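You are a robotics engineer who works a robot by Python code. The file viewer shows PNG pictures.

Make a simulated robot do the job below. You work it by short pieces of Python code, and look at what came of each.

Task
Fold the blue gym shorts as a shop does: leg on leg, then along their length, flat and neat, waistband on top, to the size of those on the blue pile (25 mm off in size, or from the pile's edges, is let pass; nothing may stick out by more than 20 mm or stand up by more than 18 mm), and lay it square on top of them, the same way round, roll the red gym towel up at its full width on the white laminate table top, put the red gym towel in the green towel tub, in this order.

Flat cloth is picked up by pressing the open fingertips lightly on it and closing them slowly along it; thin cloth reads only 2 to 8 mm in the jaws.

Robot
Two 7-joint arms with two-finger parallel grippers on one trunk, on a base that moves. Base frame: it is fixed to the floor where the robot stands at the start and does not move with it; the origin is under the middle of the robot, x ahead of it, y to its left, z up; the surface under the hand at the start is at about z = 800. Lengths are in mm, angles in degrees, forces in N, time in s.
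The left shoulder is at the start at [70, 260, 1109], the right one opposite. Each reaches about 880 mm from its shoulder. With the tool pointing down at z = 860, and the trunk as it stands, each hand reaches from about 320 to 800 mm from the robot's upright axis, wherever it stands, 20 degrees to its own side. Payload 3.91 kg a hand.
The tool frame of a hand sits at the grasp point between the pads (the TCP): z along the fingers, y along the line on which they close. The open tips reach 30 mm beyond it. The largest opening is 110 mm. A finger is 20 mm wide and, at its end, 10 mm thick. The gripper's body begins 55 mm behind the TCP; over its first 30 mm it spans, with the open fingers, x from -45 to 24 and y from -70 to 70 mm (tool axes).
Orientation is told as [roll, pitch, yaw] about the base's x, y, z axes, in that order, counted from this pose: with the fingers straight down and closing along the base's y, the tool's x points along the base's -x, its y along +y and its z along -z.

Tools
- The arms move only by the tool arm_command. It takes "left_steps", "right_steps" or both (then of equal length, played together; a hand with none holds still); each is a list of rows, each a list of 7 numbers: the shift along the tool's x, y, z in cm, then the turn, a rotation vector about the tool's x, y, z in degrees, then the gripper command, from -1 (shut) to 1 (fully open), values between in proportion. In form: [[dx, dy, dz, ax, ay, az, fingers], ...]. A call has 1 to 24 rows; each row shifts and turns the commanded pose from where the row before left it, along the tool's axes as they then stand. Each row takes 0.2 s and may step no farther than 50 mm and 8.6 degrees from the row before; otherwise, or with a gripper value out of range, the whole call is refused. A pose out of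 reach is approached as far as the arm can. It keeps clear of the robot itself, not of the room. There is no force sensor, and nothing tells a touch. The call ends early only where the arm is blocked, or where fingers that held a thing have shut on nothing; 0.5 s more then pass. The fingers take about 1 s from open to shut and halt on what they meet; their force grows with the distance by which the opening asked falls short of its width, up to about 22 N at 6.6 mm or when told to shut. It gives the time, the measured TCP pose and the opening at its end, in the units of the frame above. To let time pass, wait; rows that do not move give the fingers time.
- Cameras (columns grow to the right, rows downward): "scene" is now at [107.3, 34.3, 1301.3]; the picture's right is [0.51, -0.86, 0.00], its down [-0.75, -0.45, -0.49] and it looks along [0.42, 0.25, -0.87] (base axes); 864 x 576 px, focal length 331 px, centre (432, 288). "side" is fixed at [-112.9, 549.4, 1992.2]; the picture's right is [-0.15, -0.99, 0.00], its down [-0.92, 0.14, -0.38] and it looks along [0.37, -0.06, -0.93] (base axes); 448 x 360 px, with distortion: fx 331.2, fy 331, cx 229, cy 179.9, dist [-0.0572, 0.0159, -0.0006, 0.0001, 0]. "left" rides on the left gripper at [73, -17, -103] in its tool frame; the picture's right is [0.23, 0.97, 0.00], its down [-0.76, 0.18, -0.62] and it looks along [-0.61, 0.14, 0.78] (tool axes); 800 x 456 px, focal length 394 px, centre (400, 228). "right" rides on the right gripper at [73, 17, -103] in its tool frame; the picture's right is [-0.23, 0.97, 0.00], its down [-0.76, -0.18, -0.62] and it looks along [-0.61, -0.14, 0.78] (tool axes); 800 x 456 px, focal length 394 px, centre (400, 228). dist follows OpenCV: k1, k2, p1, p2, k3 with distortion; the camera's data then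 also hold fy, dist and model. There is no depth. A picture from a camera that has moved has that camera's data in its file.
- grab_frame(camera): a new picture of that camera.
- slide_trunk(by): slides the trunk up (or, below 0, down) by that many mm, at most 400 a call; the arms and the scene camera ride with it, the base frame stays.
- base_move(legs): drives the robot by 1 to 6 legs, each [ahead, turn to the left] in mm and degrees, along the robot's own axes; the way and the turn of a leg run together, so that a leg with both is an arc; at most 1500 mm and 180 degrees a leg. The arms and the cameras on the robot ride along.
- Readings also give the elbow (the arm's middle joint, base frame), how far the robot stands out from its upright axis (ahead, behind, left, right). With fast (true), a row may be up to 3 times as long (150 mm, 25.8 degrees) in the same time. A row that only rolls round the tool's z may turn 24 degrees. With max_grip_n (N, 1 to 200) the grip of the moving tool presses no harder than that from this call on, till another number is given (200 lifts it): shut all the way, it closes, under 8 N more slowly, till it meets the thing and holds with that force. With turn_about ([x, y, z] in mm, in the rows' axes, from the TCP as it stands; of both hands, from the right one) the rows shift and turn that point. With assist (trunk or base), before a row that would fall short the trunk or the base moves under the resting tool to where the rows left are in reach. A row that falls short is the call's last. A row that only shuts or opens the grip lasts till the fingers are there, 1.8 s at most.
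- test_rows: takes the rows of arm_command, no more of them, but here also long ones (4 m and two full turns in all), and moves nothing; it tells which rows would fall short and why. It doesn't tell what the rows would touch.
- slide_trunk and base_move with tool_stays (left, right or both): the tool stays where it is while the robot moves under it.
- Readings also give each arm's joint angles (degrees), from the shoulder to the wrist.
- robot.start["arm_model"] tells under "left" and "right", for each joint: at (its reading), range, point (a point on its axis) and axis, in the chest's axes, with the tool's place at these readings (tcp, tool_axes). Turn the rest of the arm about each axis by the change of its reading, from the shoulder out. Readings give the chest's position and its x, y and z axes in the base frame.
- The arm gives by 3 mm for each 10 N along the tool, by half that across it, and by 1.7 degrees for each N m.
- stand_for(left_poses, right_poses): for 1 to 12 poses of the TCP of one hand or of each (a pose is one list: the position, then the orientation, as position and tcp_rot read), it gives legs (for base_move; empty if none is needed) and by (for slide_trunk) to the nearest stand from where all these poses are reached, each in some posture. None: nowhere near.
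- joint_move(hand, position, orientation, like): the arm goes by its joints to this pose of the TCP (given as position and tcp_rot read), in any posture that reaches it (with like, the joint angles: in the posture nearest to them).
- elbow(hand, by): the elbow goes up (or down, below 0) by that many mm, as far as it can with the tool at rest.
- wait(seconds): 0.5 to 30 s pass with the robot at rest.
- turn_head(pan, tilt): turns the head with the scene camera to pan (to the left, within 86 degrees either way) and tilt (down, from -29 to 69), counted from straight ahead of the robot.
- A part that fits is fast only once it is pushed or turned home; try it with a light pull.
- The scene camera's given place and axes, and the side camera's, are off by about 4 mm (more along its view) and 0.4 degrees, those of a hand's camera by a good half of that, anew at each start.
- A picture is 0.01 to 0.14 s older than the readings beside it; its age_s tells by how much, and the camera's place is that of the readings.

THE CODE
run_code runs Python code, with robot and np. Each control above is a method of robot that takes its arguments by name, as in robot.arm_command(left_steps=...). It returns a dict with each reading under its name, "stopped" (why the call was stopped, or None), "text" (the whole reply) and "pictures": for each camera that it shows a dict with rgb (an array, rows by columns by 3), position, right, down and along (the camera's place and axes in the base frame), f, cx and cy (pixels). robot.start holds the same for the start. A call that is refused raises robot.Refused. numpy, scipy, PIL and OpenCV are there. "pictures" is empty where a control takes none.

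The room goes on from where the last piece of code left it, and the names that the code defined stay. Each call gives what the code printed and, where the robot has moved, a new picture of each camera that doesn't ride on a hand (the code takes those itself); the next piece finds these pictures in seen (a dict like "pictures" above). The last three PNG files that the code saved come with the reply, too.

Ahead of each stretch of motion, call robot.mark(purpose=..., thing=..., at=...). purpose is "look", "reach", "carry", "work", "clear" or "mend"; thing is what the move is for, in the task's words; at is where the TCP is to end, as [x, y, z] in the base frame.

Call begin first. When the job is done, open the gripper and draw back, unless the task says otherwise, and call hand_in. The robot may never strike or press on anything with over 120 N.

Request:
begin()

```text
The code runs in /workdir/runs/start0.
time_s: 0.0
left_position: [389.6, 485.7, 1055.8]
left_tcp_rot: [-0.1, 0.0, 0.1]
left_grip_width: 110.1
left_joint angles: [-10.2, 132.9, 11.6, 115.1, -67.2, 36.5, 131.3]
left_elbow: [146.0, 533.0, 1362.0]
right_position: [316.0, 21.7, 1155.0]
right_tcp_rot: [0.0, 0.0, 0.0]
right_grip_width: 110.1
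right_joint angles: [151.4, 1.6, -97.5, 109.2, -55.8, 54.7, -148.7]
right_elbow: [255.0, -240.0, 1440.0]
trunk travel left (down, up): [-619.0, 321.0]
robot x, y, heading: [1.6, -0.5, -0.1]
stands out: [440.0, 280.0, 620.0, 320.0]
chest position: [0.1, 0.2, 1109.2]
chest axes: [[1.0, 0.0, -0.0001], [0.0, 1.0, -0.0002], [0.0001, 0.0002, 1.0]]
head pan, tilt: [30.8, 60.7]
at 0 s; pictures: scene, side
```

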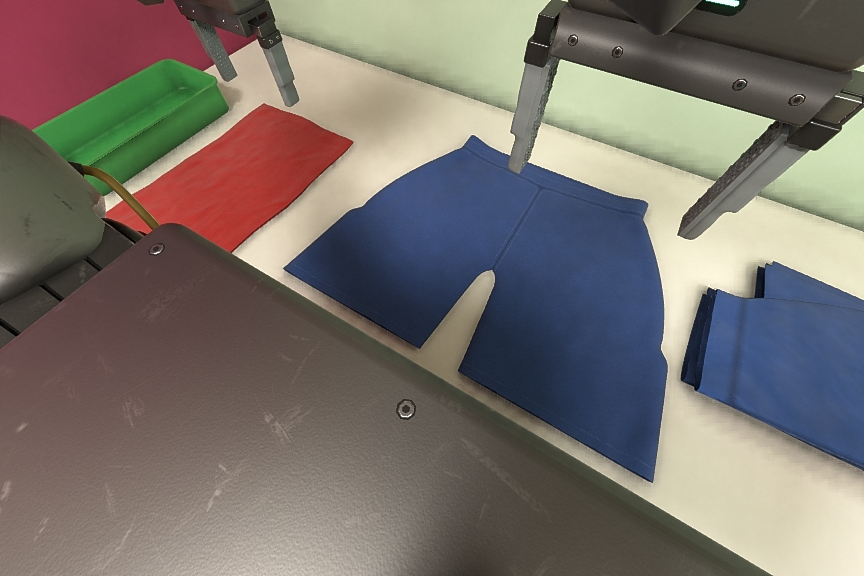

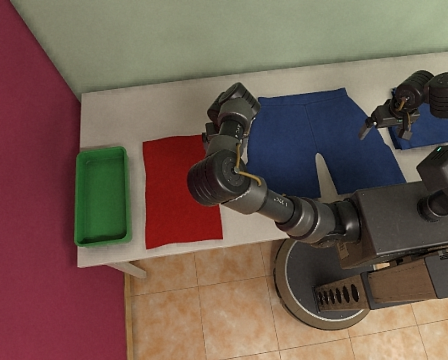

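```python
import numpy as np, cv2, pickle, os
from PIL import Image
print(os.getcwd())
for k,v in robot.start.items():
    if k not in('pictures','text'): print(k, v)
P={}
for c in ['scene','side','left','right']:
    r=robot.grab_frame(camera=c)
    p=r['pictures'][c]
    P[c]=p
    print(c,{k:v for k,v in p.items() if k!='rgb'})
    Image.fromarray(p['rgb']).save(f'{c}0.png')
Image.fromarray(P['side']['rgb']).resize((1344,1080),Image.LANCZOS).save('side0b.png')
```

```text
/workdir/runs/start0
stopped None
time_s 0.0
left_position [389.6, 485.7, 1055.8]
left_tcp_rot [-0.1, 0.0, 0.1]
left_grip_width 110.1
left_joint angles [-10.2, 132.9, 11.6, 115.1, -67.2, 36.5, 131.3]
left_elbow [146.0, 533.0, 1362.0]
right_position [316.0, 21.7, 1155.0]
right_tcp_rot [0.0, 0.0, 0.0]
right_grip_width 110.1
right_joint angles [151.4, 1.6, -97.5, 109.2, -55.8, 54.7, -148.7]
right_elbow [255.0, -240.0, 1440.0]
trunk travel left (down, up) [-619.0, 321.0]
robot x, y, heading [1.6, -0.5, -0.1]
stands out [440.0, 280.0, 620.0, 320.0]
chest position [0.1, 0.2, 1109.2]
chest axes [[1.0, 0.0, -0.0001], [0.0, 1.0, -0.0002], [0.0001, 0.0002, 1.0]]
head pan, tilt [30.8, 60.7]
arm_model {'left': {'at': [-10.22, 132.91, 11.58, 115.07, -67.25, 36.54, 131.27], 'range': [[-66.0, 170.0], [-23.0, 147.0], [-147.0, 147.0], [2.0, 144.0], [-84.0, 84.0], [-115.0, 115.0], [-172.0, 172.0]], 'point': [[69.9, 187.5, 0.1], [69.9, 259.9, 0.1], [83.6, 343.0, 76.2], [146.3, 532.8, 252.8], [358.9, 450.8, 199.3], [389.3, 485.5, 136.9], [389.3, 485.4, 81.9]], 'axis': [[0.0, -1.0, -0.0002], [0.9842, 0.0, -0.1773], [-0.1207, -0.7323, -0.6702], [0.0704, 0.6671, -0.7416], [-0.5289, -0.6054, -0.5947], [-0.7527, 0.6584, -0.0007], [0.0, 0.0012, 1.0]], 'slides': [False, False, False, False, False, False, False], 'tcp': [389.3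, 485.3, -53.1], 'tool_axes': [[-1.0, -0.0016, 0.0], [-0.0016, 1.0, -0.0012], [0.0, -0.0012, -1.0]]}, 'right': {'at': [151.36, 1.6, -97.47, 109.23, -55.82, 54.68, -148.73], 'range': [[-66.0, 170.0], [-23.0, 147.0], [-147.0, 147.0], [2.0, 144.0], [-84.0, 84.0], [-115.0, 115.0], [-172.0, 172.0]], 'point': [[69.9, -188.0, 0.0], [69.9, -260.4, 0.0], [124.3, -263.6, 99.6], [255.1, -240.3, 330.8], [261.7, -11.7, 280.8], [315.8, 21.2, 235.9], [315.8, 21.2, 180.9]], 'axis': [[0.0, -1.0, -0.0002], [0.8777, 0.0001, -0.4792], [0.479, -0.0281, 0.8773], [-0.8685, 0.1299, 0.4784], [0.4943, 0.3, 0.8159], [-0.519, 0.8548, 0.0001], [-0.0001, 0.0001, -1.0]], 'slides': [False, False, False, False, False, False, False], 'tcp': [315.8, 21.2, 45.9], 'tool_axes': [[-1.0, 0.0001, 0.0001], [0.0001, 1.0, 0.0001], [-0.0001, 0.0001, -1.0]]}}
scene {'position': array([ 107.3,   34.3, 1301.3]), 'right': array([ 5.125e-01, -8.587e-01,  1.000e-04]), 'down': array([-0.7485, -0.4468, -0.4899]), 'along': array([ 0.4208,  0.251 , -0.8718]), 'f': 330.7, 'cx': 432.0, 'cy': 288.0, 'age_s': 0.117}
side {'position': array([-112.9,  549.4, 1992.2]), 'right': array([-0.1476, -0.9891,  0.    ]), 'down': array([-0.9161,  0.1367, -0.3768]), 'along': array([ 0.3727, -0.0556, -0.9263]), 'f': 331.2, 'cx': 229.0, 'cy': 179.9, 'fy': 331.0, 'dist': array([-0.0572,  0.0159, -0.0006,  0.0001,  0.    ]), 'model': 'radial', 'age_s': 0.11}
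left {'position': array([ 316.3,  468.9, 1158.6]), 'right': array([-0.2285,  0.9736, -0.0023]), 'down': array([0.7606, 0.18  , 0.6237]), 'along': array([ 0.6077,  0.1408, -0.7816]), 'f': 394.5, 'cx': 400.0, 'cy': 228.0, 'age_s': 0.134}
right {'position': array([ 243.4,   38.4, 1257.6]), 'right': array([ 2.275e-01,  9.737e-01, -5.000e-04]), 'down': array([ 0.7607, -0.1774,  0.6244]), 'along': array([ 0.6079, -0.1425, -0.7811]), 'f': 394.5, 'cx': 400.0, 'cy': 228.0, 'age_s': 0.109}
at 0 s; pictures: left0.png, right0.png, side0b.png
```

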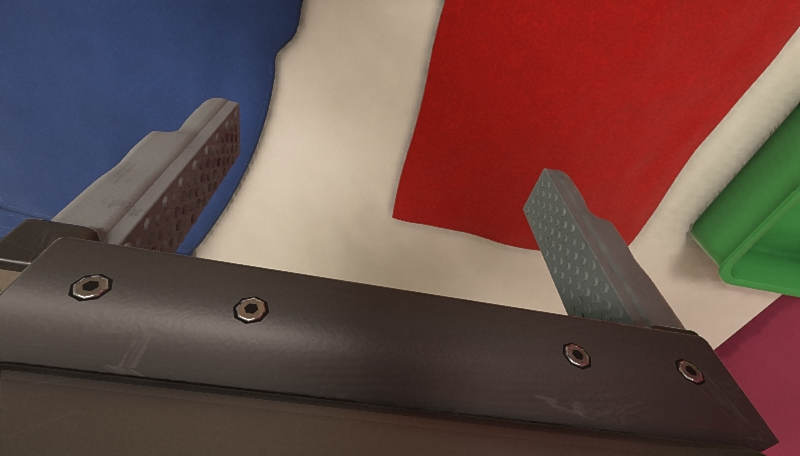

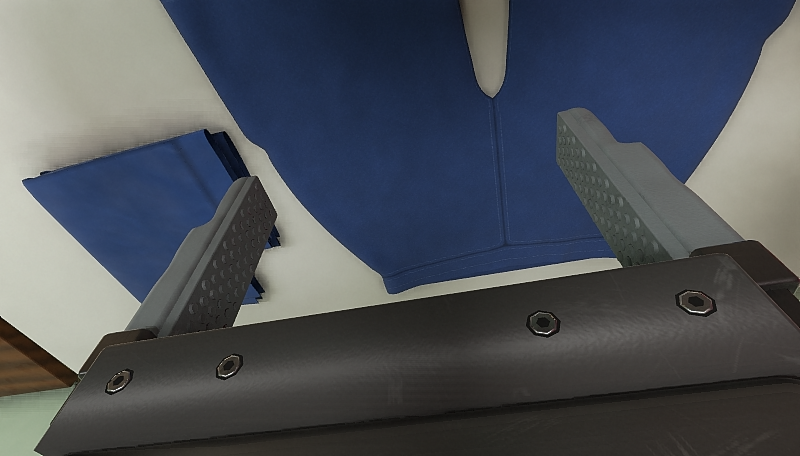

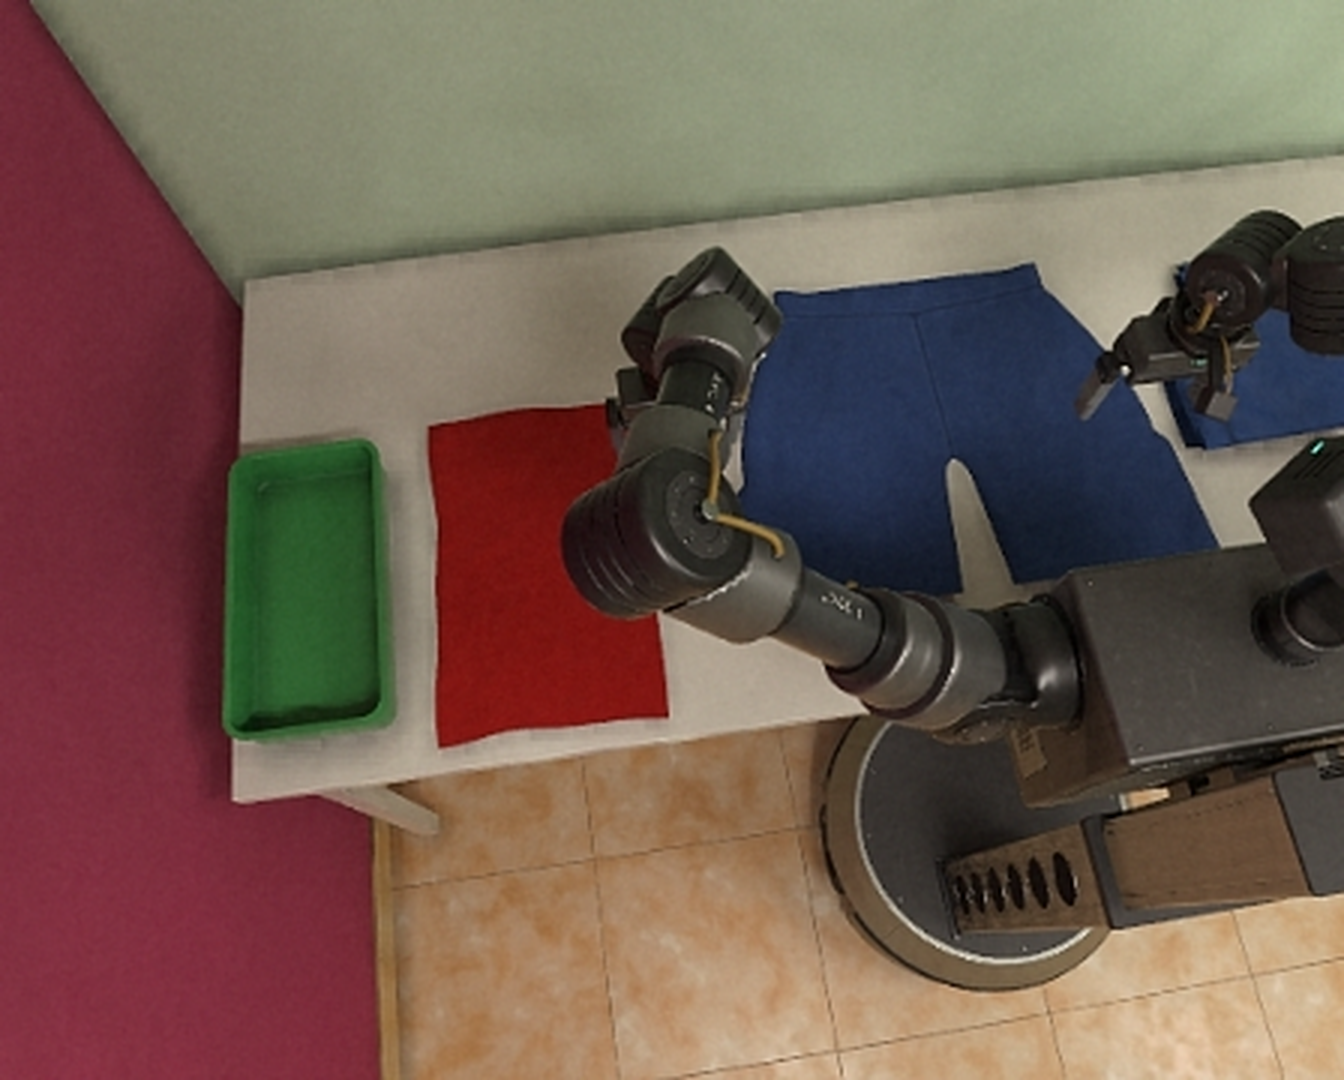

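```python
def ray(p,u,v):
    if 'dist' in p:
        K=np.array([[p['f'],0,p['cx']],[0,p['fy'],p['cy']],[0,0,1.]])
        x,y=cv2.undistortPoints(np.array([[[u,v]]],float),K,np.array(p['dist'],float))[0,0]
    else:
        x=(u-p['cx'])/p['f']; y=(v-p['cy'])/p['f']
    d=np.array(p['along'])+x*np.array(p['right'])+y*np.array(p['down'])
    return np.array(p['position'],float),d/np.linalg.norm(d)
def onz(p,u,v,z=800):
    o,d=ray(p,u,v); return o+d*(z-o[2])/d[2]
def proj(p,X):
    X=np.asarray(X,float)-np.array(p['position'])
    zc=X@np.array(p['along']); x=X@np.array(p['right'])/zc; y=X@np.array(p['down'])/zc
    fy=p['f']
    if 'dist' in p:
        k1,k2,p1,p2,k3=p['dist']; r2=x*x+y*y; q=1+k1*r2+k2*r2*r2+k3*r2**3
        x,y=x*q+2*p1*x*y+p2*(r2+2*x*x), y*q+p1*(r2+2*y*y)+2*p2*x*y; fy=p['fy']
    u=p['cx']+p['f']*x; v=p['cy']+fy*y
    return np.stack([np.where(zc>0,u,-1e4),np.where(zc>0,v,-1e4)],-1)
def tri(obs):
    A=np.zeros((3,3));b=np.zeros(3);rs=[]
    for p,u,v in obs:
        o,d=ray(p,u,v);M=np.eye(3)-np.outer(d,d);A+=M;b+=M@o;rs.append((o,M))
    X=np.linalg.solve(A,b)
    return X.round(1),[round(float(np.linalg.norm(M@(X-o))),1) for o,M in rs]
def top(p,xr=(100,900),yr=(-600,1100),z=800,s=0.8,grid=100,gain=1.0):
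    xs=np.arange(xr[1],xr[0],-1/s); ys=np.arange(yr[1],yr[0],-1/s)
    X,Y=np.meshgrid(xs,ys,indexing='ij')
    uv=proj(p,np.stack([X,Y,np.full_like(X,z)],-1)).astype(np.float32)
    im=cv2.remap(np.ascontiguousarray(p['rgb']),uv[...,0]-0.5,uv[...,1]-0.5,cv2.INTER_CUBIC)
    im=np.clip(im.astype(float)*gain,0,255).astype(np.uint8)
    if grid:
        ov=im.copy()
        for x in np.arange(np.ceil(xr[0]/grid)*grid,xr[1],grid):
            r=int(round((xr[1]-x)*s)); cv2.line(ov,(0,r),(im.shape[1],r),(255,255,0),1)
        for y in np.arange(np.ceil(yr[0]/grid)*grid,yr[1],grid):
            c=int(round((yr[1]-y)*s)); cv2.line(ov,(c,0),(c,im.shape[0]),(255,255,0),1)
        im=cv2.addWeighted(ov,0.35,im,0.65,0)
        for x in np.arange(np.ceil(xr[0]/grid)*grid,xr[1],grid):
            r=int(round((xr[1]-x)*s)); cv2.putText(im,str(int(x)),(2,r-2),0,0.4,(255,255,0),1)
        for y in np.arange(np.ceil(yr[0]/grid)*grid,yr[1],grid):
            c=int(round((yr[1]-y)*s)); cv2.putText(im,str(int(y)),(c+2,12),0,0.4,(255,255,0),1)
    return im
def save(im,n): Image.fromarray(im).save(n)
def crop(p,u0,v0,u1,v1,k=3,gain=1.0):
    im=cv2.resize(np.ascontiguousarray(p['rgb'][v0:v1,u0:u1]),None,fx=k,fy=k,interpolation=cv2.INTER_CUBIC)
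    return np.clip(im.astype(float)*gain,0,255).astype(np.uint8)
P0=dict(P)
save(top(P['scene']),'t1.png'); save(top(P['side']),'t2.png'); save(top(P['right']),'t3.png')
print(tri([(P['scene'],648,202),(P['right'],389,294),(P['side'],1033/3,264/3)]))
print(tri([(P['scene'],492,269),(P['right'],493,98),(P['side'],955/3,458/3)]))
print(tri([(P['scene'],354,142),(P['left'],392,217)]))
```

```text
(array([717.5, -88.8, 818.2]), [4.4, 2.4, 5.4])
(array([430.3, 105.1, 807.7]), [2.3, 0.6, 2.7])
(array([574.8, 518.9, 812.5]), [1.9, 1.9])
at 0 s; pictures: t1.png, t2.png, t3.png
```

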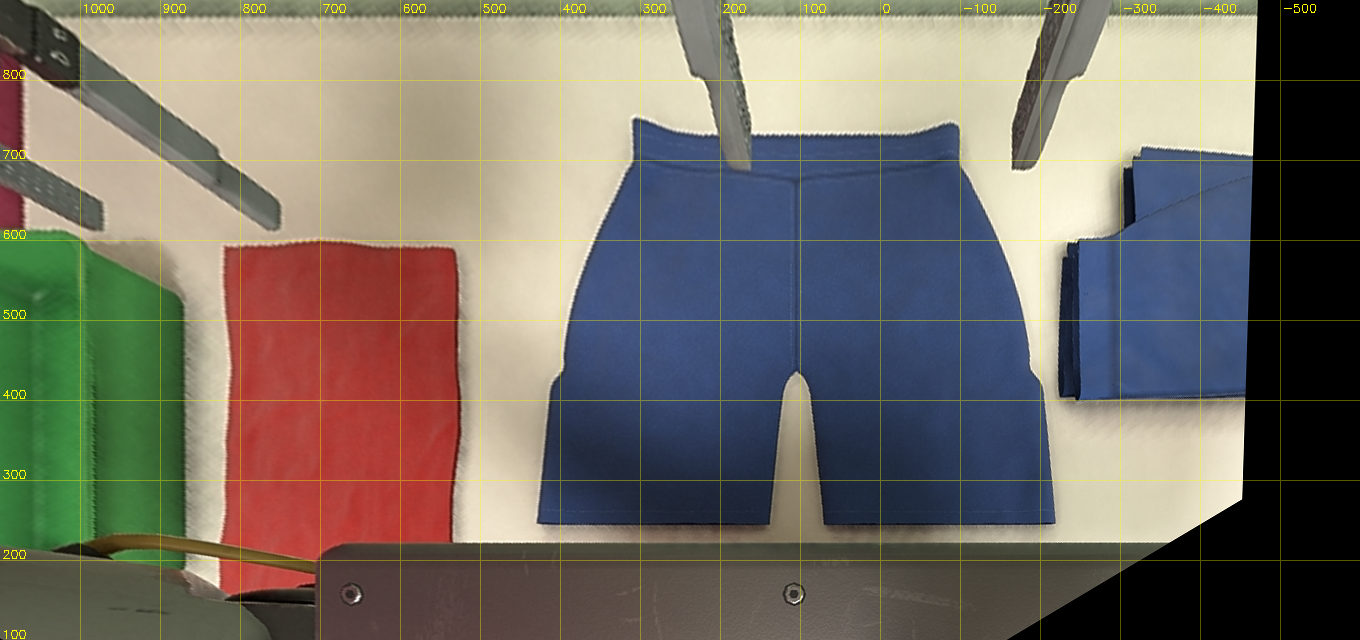

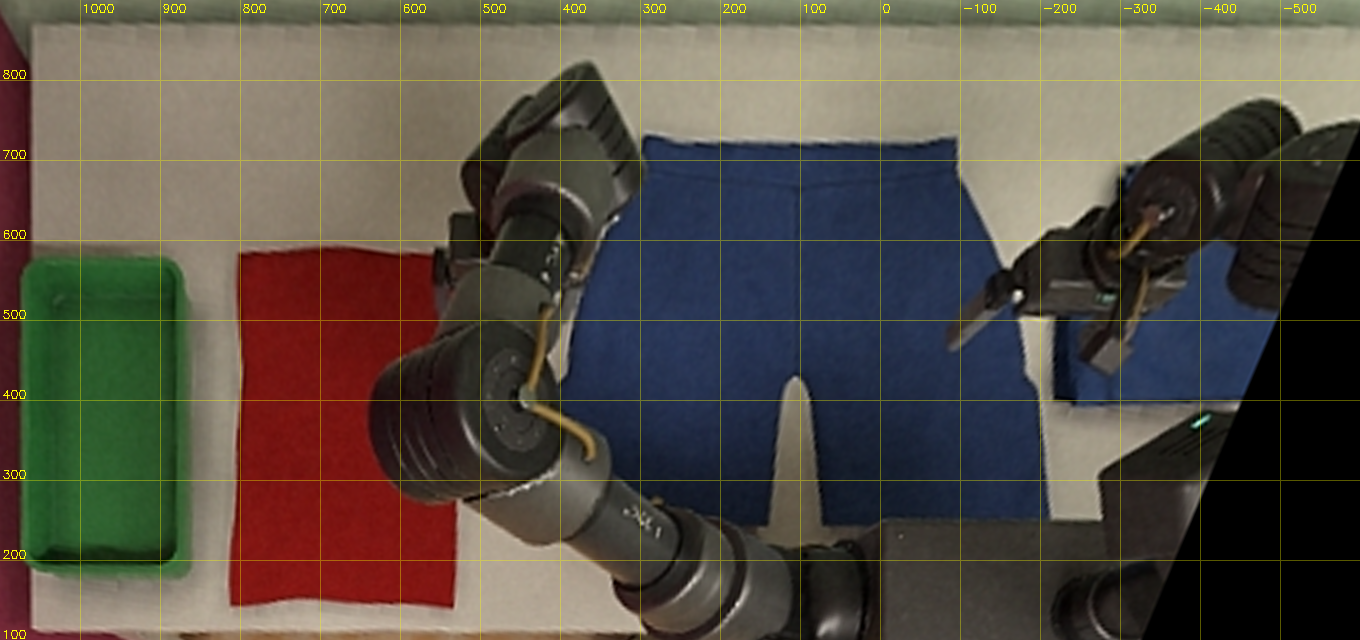

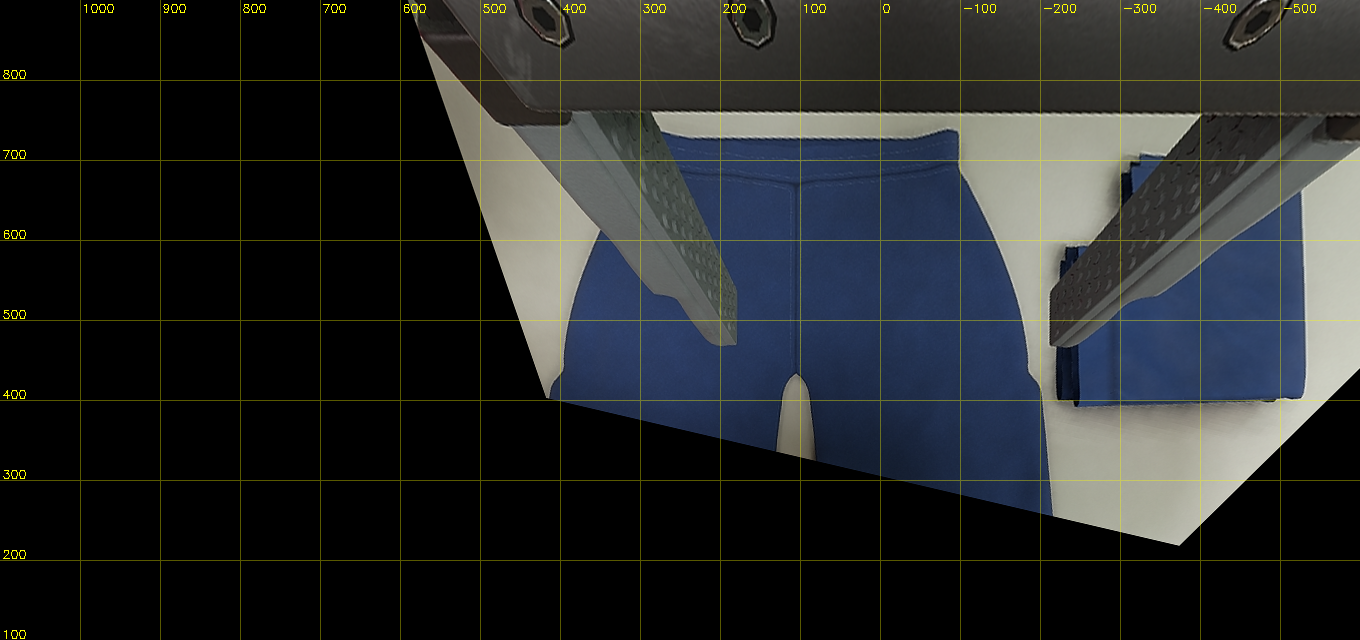

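```python
robot.mark(purpose="look",thing="blue pile",at=[316,22,1155])
r=robot.turn_head(pan=-22,tilt=55)
print(r['text'])
p=robot.grab_frame(camera='scene')['pictures']['scene']; P1=p
print({k:v for k,v in p.items() if k!='rgb'})
save(top(p,xr=(100,900),yr=(-750,500),s=1.0,z=805),'t1.png')
save(crop(P0['right'],0,100,320,330,4,1.5),'c1.png')
```

```text
time_s: 1.6
left_position: [389.6, 485.7, 1055.7]
left_tcp_rot: [-0.1, 0.0, 0.1]
left_grip_width: 110.1
left_joint angles: [-10.2, 132.9, 11.6, 115.1, -67.2, 36.5, 131.3]
left_elbow: [146.0, 533.0, 1362.0]
right_position: [316.0, 21.7, 1155.0]
right_tcp_rot: [0.0, 0.0, 0.0]
right_grip_width: 110.1
right_joint angles: [151.4, 1.6, -97.5, 109.2, -55.8, 54.7, -148.7]
right_elbow: [255.0, -240.0, 1440.0]
trunk travel left (down, up): [-619.0, 321.0]
robot x, y, heading: [1.6, -0.5, -0.1]
stands out: [440.0, 280.0, 620.0, 320.0]
chest position: [0.1, 0.2, 1109.2]
chest axes: [[1.0, 0.0, -0.0001], [0.0, 1.0, -0.0002], [0.0001, 0.0002, 1.0]]
head pan, tilt: [-22.0, 55.0]
{'position': array([ 117.7,  -27.1, 1308.2]), 'right': array([-3.753e-01, -9.269e-01,  2.000e-04]), 'down': array([-0.7592,  0.3072, -0.5738]), 'along': array([ 0.5318, -0.2155, -0.819 ]), 'f': 330.7, 'cx': 432.0, 'cy': 288.0, 'age_s': 0.124}
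at 2 s; pictures: scene, side, t1.png, c1.png
```

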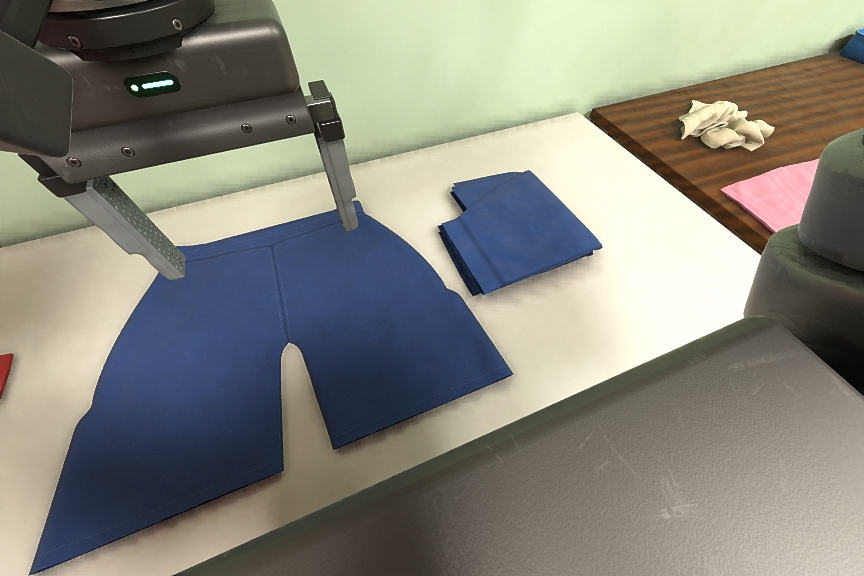

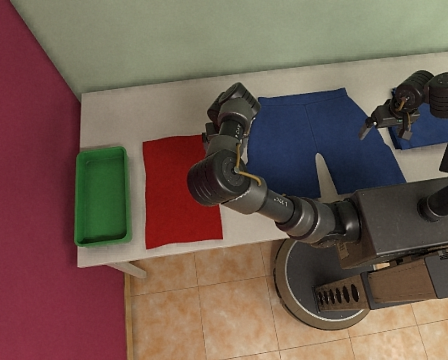

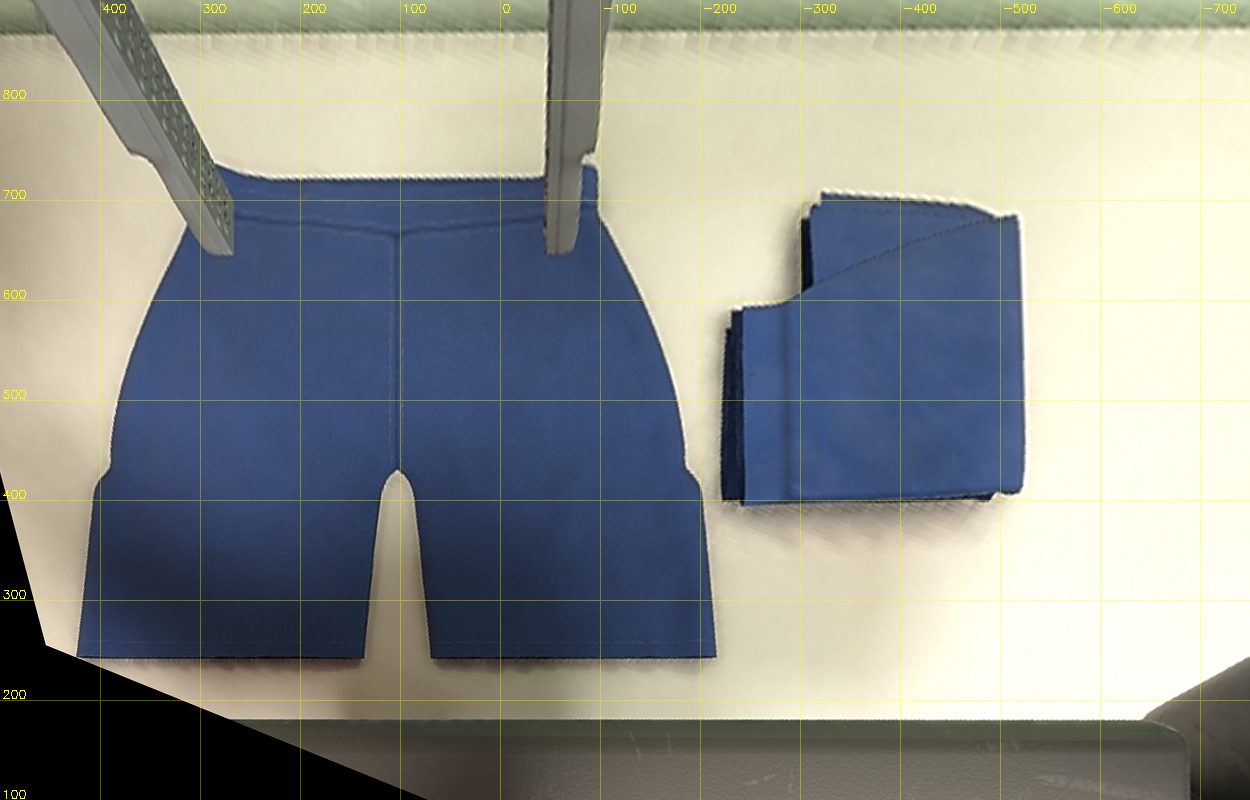

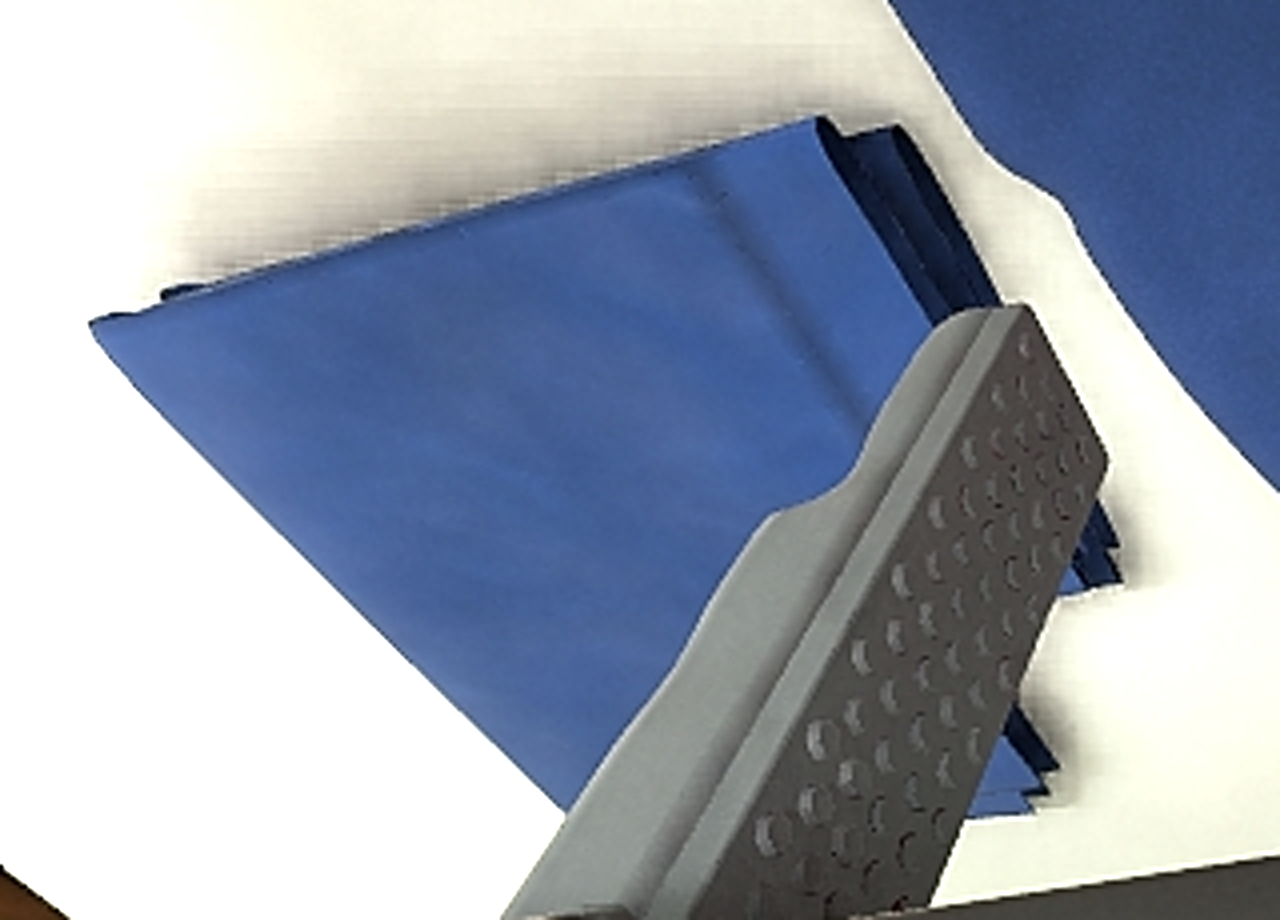

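```python
save(crop(P1,420,150,620,310,6,1.4),'c1.png')
save(crop(P0['scene'],664,240,864,480,5,1.4),'c2.png')
save(crop(P0['right'],200,110,300,320,5,1.8),'c3.png')
```

```text
at 2 s; pictures: c1.png, c2.png, c3.png
```

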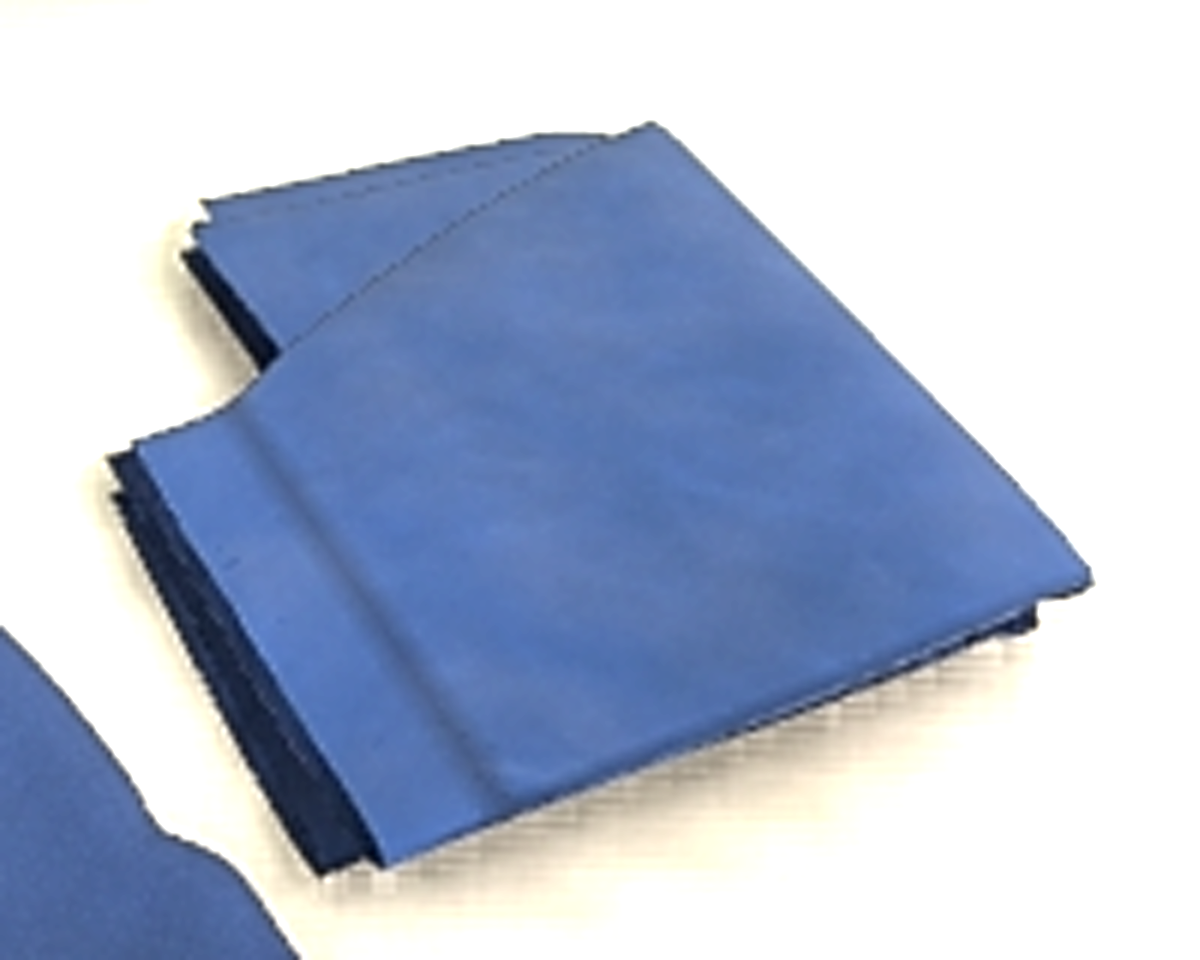

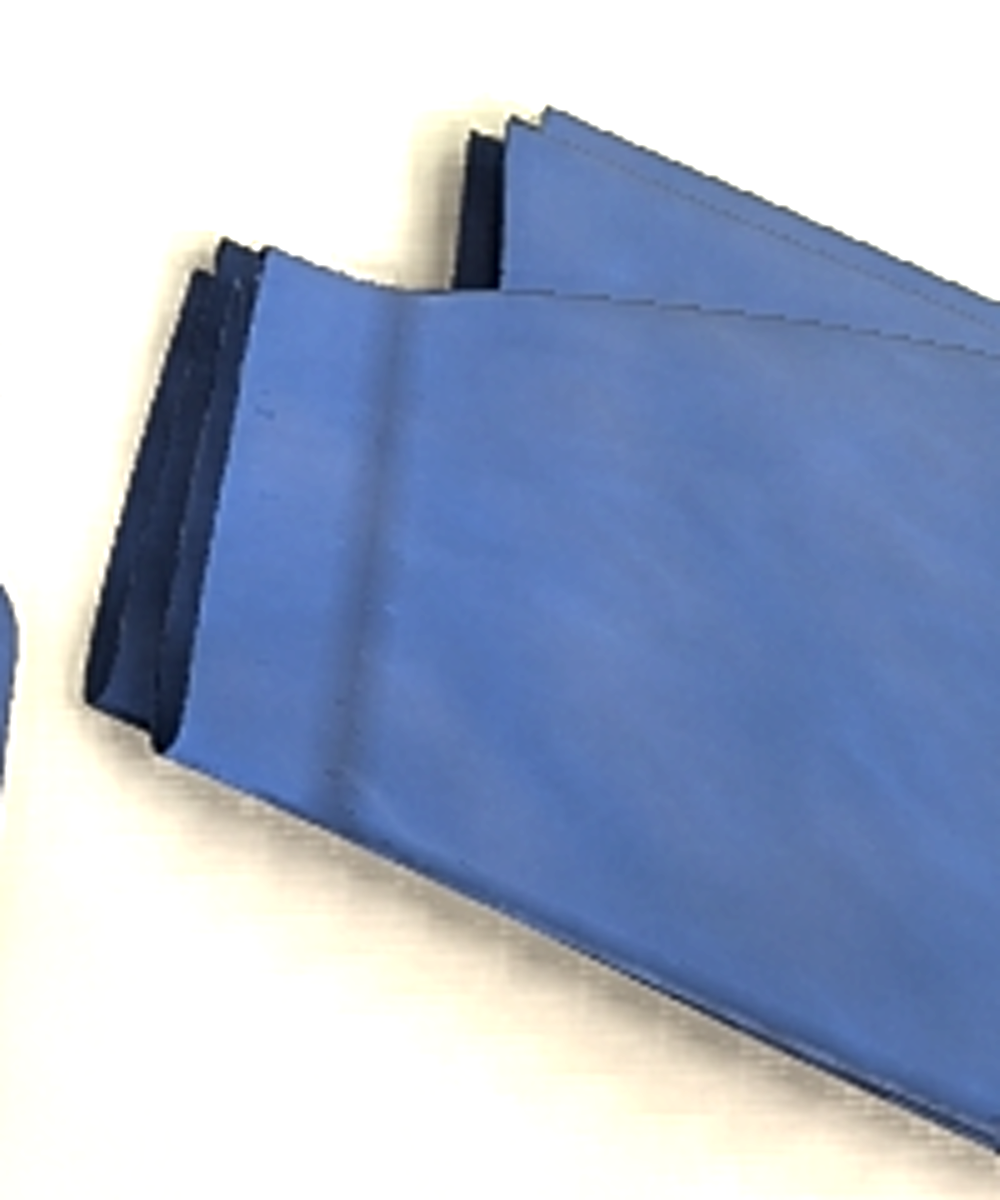

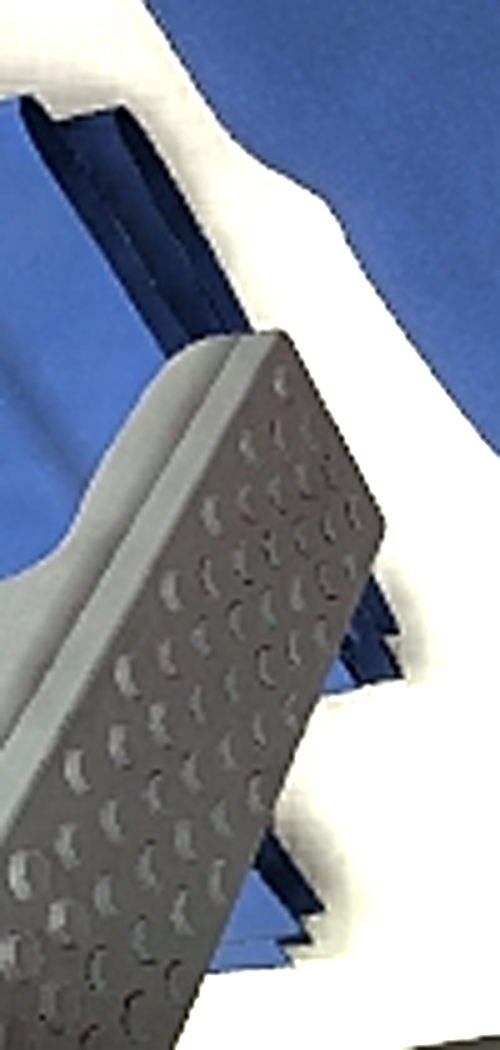

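```python
S0=P0['scene'];R0=P0['right'];D0=P0['side'];L0=P0['left']
print('wb near',tri([(P1,484.2,294.2),(S0,696,390.4),(R0,205,129)]))
print('wb near low',tri([(P1,420+322/6,150+877/6),(S0,664+88/5,240+705/5),(R0,200+122/5,110+107/5)]))
print('wb far',tri([(P1,442.5,223.8),(S0,717.6,289.4)]))
print('wb far2',tri([(P1,420+107/6,150+457/6),(S0,664+222/5,240+238/5),(R0,200+402/5,110+680/5)]))
print('fold near',tri([(P1,602,246.7),(R0,22.5,180.5)]))
print('hem far',tri([(P1,453.8,183.7),(S0,773.6,261.4),(R0,259,303.2)]))
print('hem far low',tri([(P1,420+182/6,150+254/6),(S0,664+471/5,240+131/5),(R0,200+325/5,110+910/5)]))
for z in (815,825,835,845):
    print(z,[onz(P1,*uv,z)[:2].round() for uv in [(484.2,294.2),(442.5,223.8),(529.2,170.3),(602,246.7),(453.8,183.7)]])
print('hemR out',tri([(P1,513,374.5),(S0,653.5,482.5)]))
print('hemR in',tri([(P1,334,449.5),(S0,458.5,371)]))
print('hemL in',tri([(P1,283,471),(S0,420,348.5)]))
print('hemL out',tri([(P1,29,575),(S0,283.5,269)]))
print('crotch',tri([(P1,290,342.5),(S0,492,269),(R0,493,98)]))
save(crop(S0,440,110,680,250,5,1.3),'c1.png')
save(crop(S0,270,190,690,500,3,1.5),'c2.png')
save(crop(R0,340,180,660,310,4,1.7),'c3.png')
```

```text
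wb near (array([ 387.5, -235.1,  819.2]), [1.7, 1.4, 2.5])
wb near low (array([ 400.6, -223.1,  802.6]), [1.1, 1.5, 1.9])
wb far (array([ 582.7, -238.6,  816.8]), [1.2, 1.2])
wb far2 (array([ 589.4, -230.7,  805.4]), [0.9, 1.3, 1.3])
fold near (array([ 395.9, -496.5,  825.3]), [2.2, 2.2])
hem far (array([ 696.7, -316. ,  813.4]), [0.8, 1.9, 2.2])
hem far low (array([ 682.2, -300.6,  803.9]), [1.3, 2.1, 2.2])
815 [array([ 390., -239.]), array([ 583., -239.]), array([ 673., -506.]), array([ 404., -509.]), array([ 695., -316.])]
825 [array([ 385., -234.]), array([ 573., -235.]), array([ 661., -497.]), array([ 398., -499.]), array([ 683., -310.])]
835 [array([ 379., -230.]), array([ 564., -231.]), array([ 650., -487.]), array([ 392., -490.]), array([ 671., -304.])]
845 [array([ 374., -226.]), array([ 554., -226.]), array([ 639., -477.]), array([ 387., -480.]), array([ 660., -298.])]
hemR out (array([ 240.4, -209.2,  820.4]), [1.2, 1.2])
hemR in (array([243.5,  69.1, 803.7]), [0.9, 0.9])
hemL in (array([242. , 136.5, 809.4]), [1.0, 1.0])
hemL out (array([243.2, 420.3, 809.3]), [0.4, 0.4])
crotch (array([433.8, 104.5, 802.5]), [2.7, 2.6, 1.4])
at 2 s; pictures: c1.png, c2.png, c3.png
```

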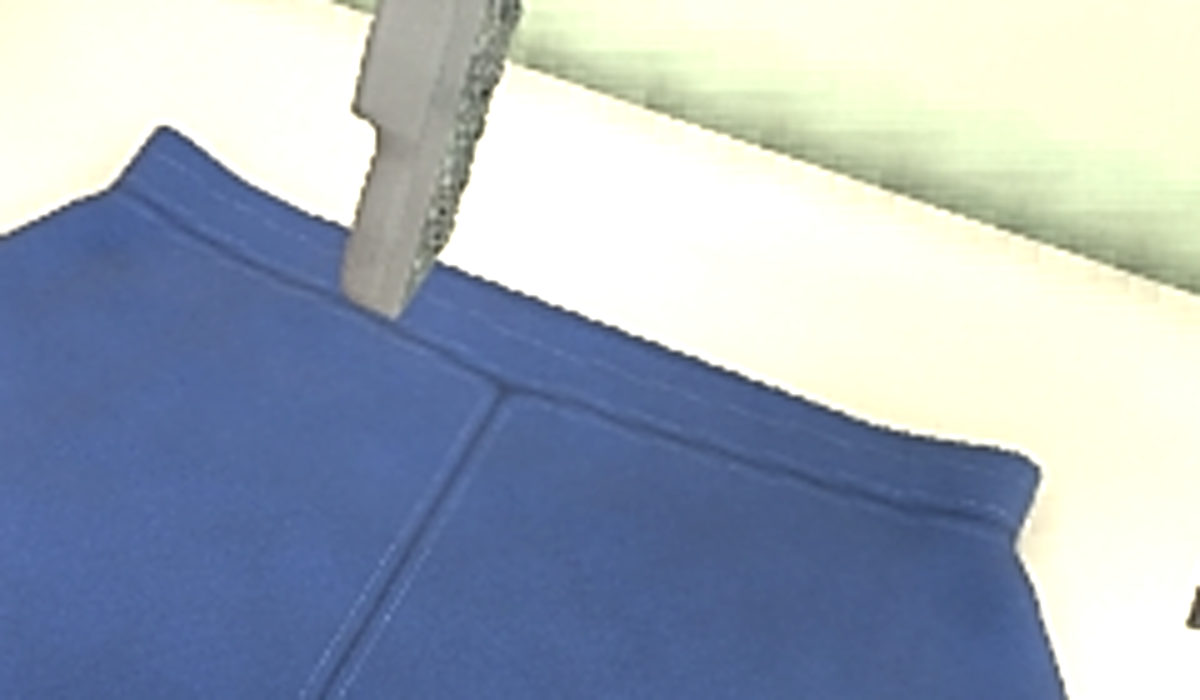

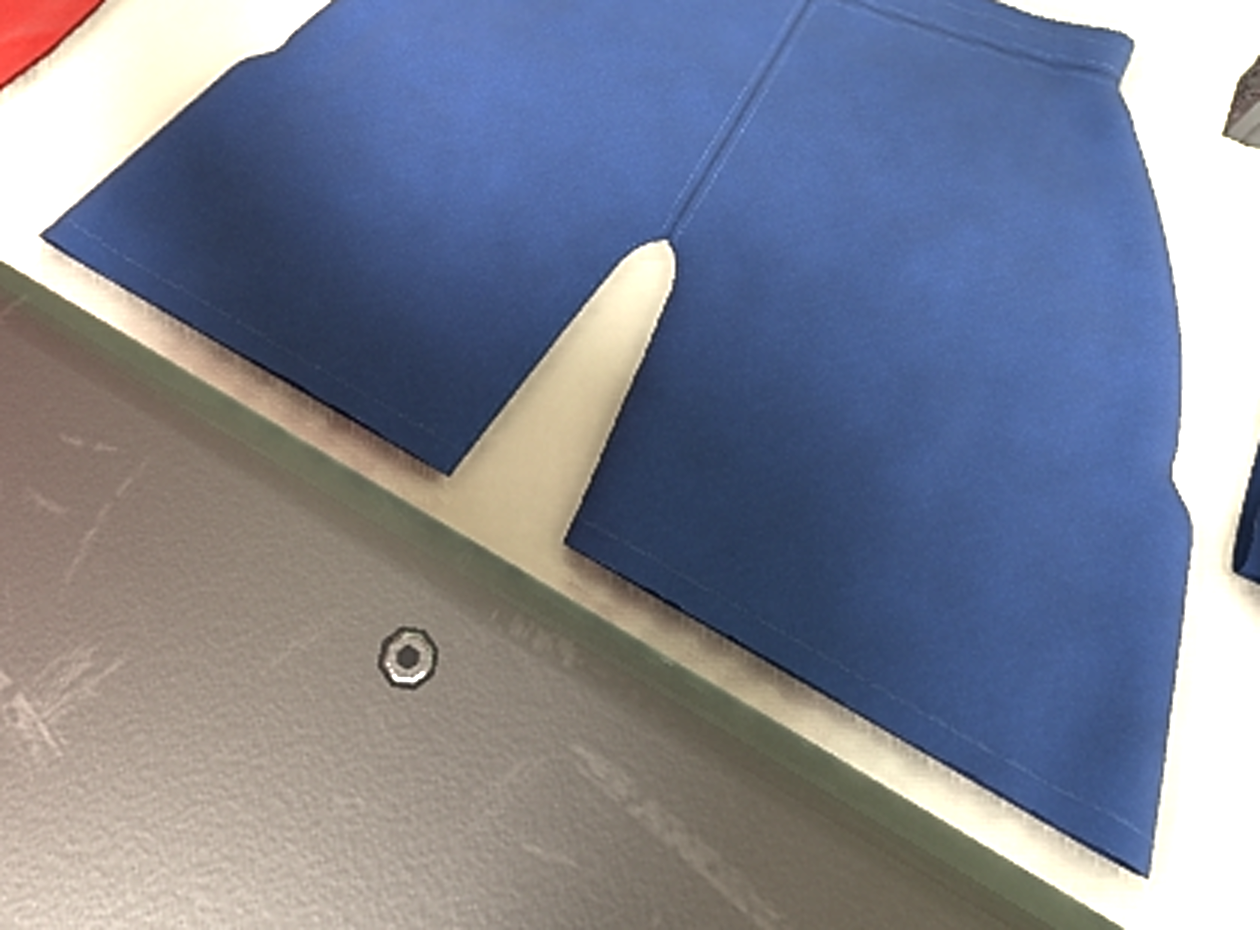

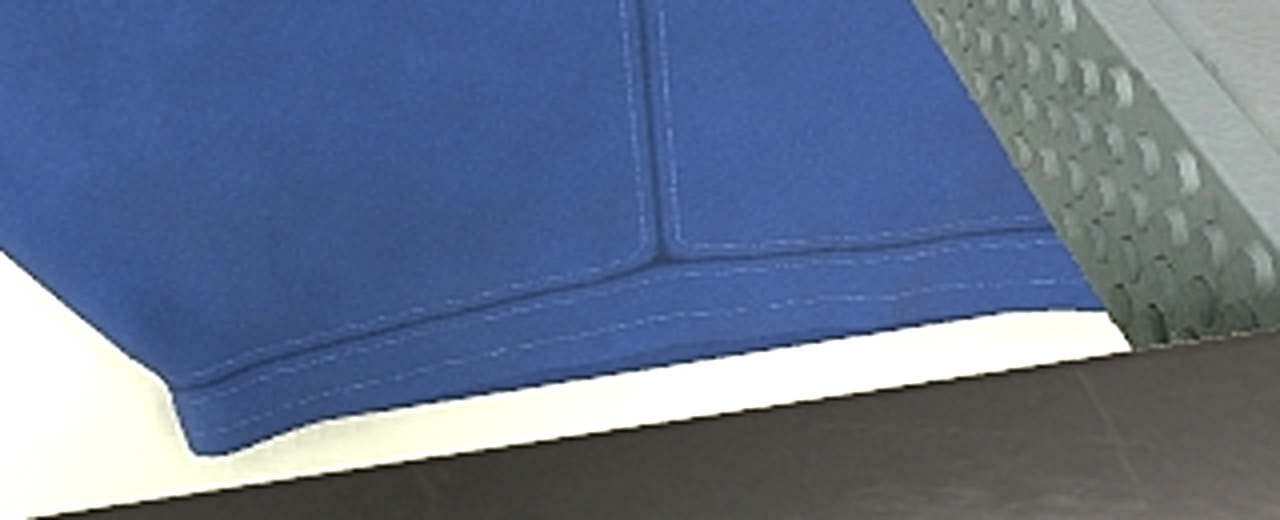

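```python
from scipy.spatial.transform import Rotation as Rot
from scipy.optimize import least_squares
AM=robot.start['arm_model']
RT0=np.diag([-1.,1,-1])
def Rx(a): return Rot.from_euler('x',a,degrees=True).as_matrix()
def Ry(a): return Rot.from_euler('y',a,degrees=True).as_matrix()
def Rz(a): return Rot.from_euler('z',a,degrees=True).as_matrix()
def rpy2R(r): return Rot.from_euler('xyz',r,degrees=True).as_matrix()@RT0
def R2rpy(R): return Rot.from_matrix(R@RT0.T).as_euler('xyz',degrees=True)
def rod(a,t):
    K=np.array([[0,-a[2],a[1]],[a[2],0,-a[0]],[-a[1],a[0],0]]);return np.eye(3)+np.sin(t)*K+(1-np.cos(t))*K@K
MD={h:dict(at=np.array(m['at']),rng=np.array(m['range']),pt=np.array(m['point']),ax=np.array(m['axis'])/np.linalg.norm(m['axis'],axis=1)[:,None],tcp=np.array(m['tcp']),T=np.array(m['tool_axes']).T) for h,m in AM.items()}
def fk(h,q):
    m=MD[h];R=np.eye(3);t=np.zeros(3);pts=[];axs=[]
    for i in range(7):
        pts.append(R@m['pt'][i]+t);axs.append(R@m['ax'][i])
        Q=rod(m['ax'][i],np.radians(q[i]-m['at'][i]))
        t=t+R@(m['pt'][i]-Q@m['pt'][i]);R=R@Q
    return R@m['tcp']+t,R@m['T'],np.array(pts),np.array(axs)
for h in MD:
    p,R,pts,axs=fk(h,np.zeros(7));print(h,p.round(),'\n',pts.round(),'\n',axs.round(2),'\n',R.round(2))
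    for e in (2,10,20,30,144):
        q=np.zeros(7);q[3]=e;pts=fk(h,q)[2];print(e,np.linalg.norm(pts[5]-pts[1]).round())
save(crop(D0,300,130,448,330,6,1.8),'c1.png')
save(crop(L0,360,0,800,300,3,1.5),'c2.png')
```

```text
left [  70.  260. -878.] 
 [[  70.  188.    0.]
 [  70.  260.    0.]
 [  70.  260. -113.]
 [ 101.  260. -378.]
 [  70.  260. -610.]
 [  70.  260. -688.]
 [  70.  260. -743.]] 
 [[ 0. -1. -0.]
 [ 1. -0.  0.]
 [-0. -0.  1.]
 [-0. -1. -0.]
 [ 1.  0.  0.]
 [-0. -1. -0.]
 [-0. -0.  1.]] 
 [[-1.  0.  0.]
 [ 0.  1.  0.]
 [-0.  0. -1.]]
2 689.0
10 691.0
20 688.0
30 681.0
144 279.0
right [  70. -260. -878.] 
 [[  70. -188.    0.]
 [  70. -260.   -0.]
 [  70. -260. -114.]
 [ 101. -260. -378.]
 [  70. -260. -610.]
 [  70. -260. -688.]
 [  70. -260. -743.]] 
 [[ 0. -1. -0.]
 [-1.  0. -0.]
 [ 0.  0. -1.]
 [ 0. -1. -0.]
 [-1. -0. -0.]
 [ 0. -1. -0.]
 [ 0.  0. -1.]] 
 [[-1. -0.  0.]
 [-0.  1.  0.]
 [-0.  0. -1.]]
2 689.0
10 691.0
20 688.0
30 681.0
144 279.0
at 2 s; pictures: c1.png, c2.png
```

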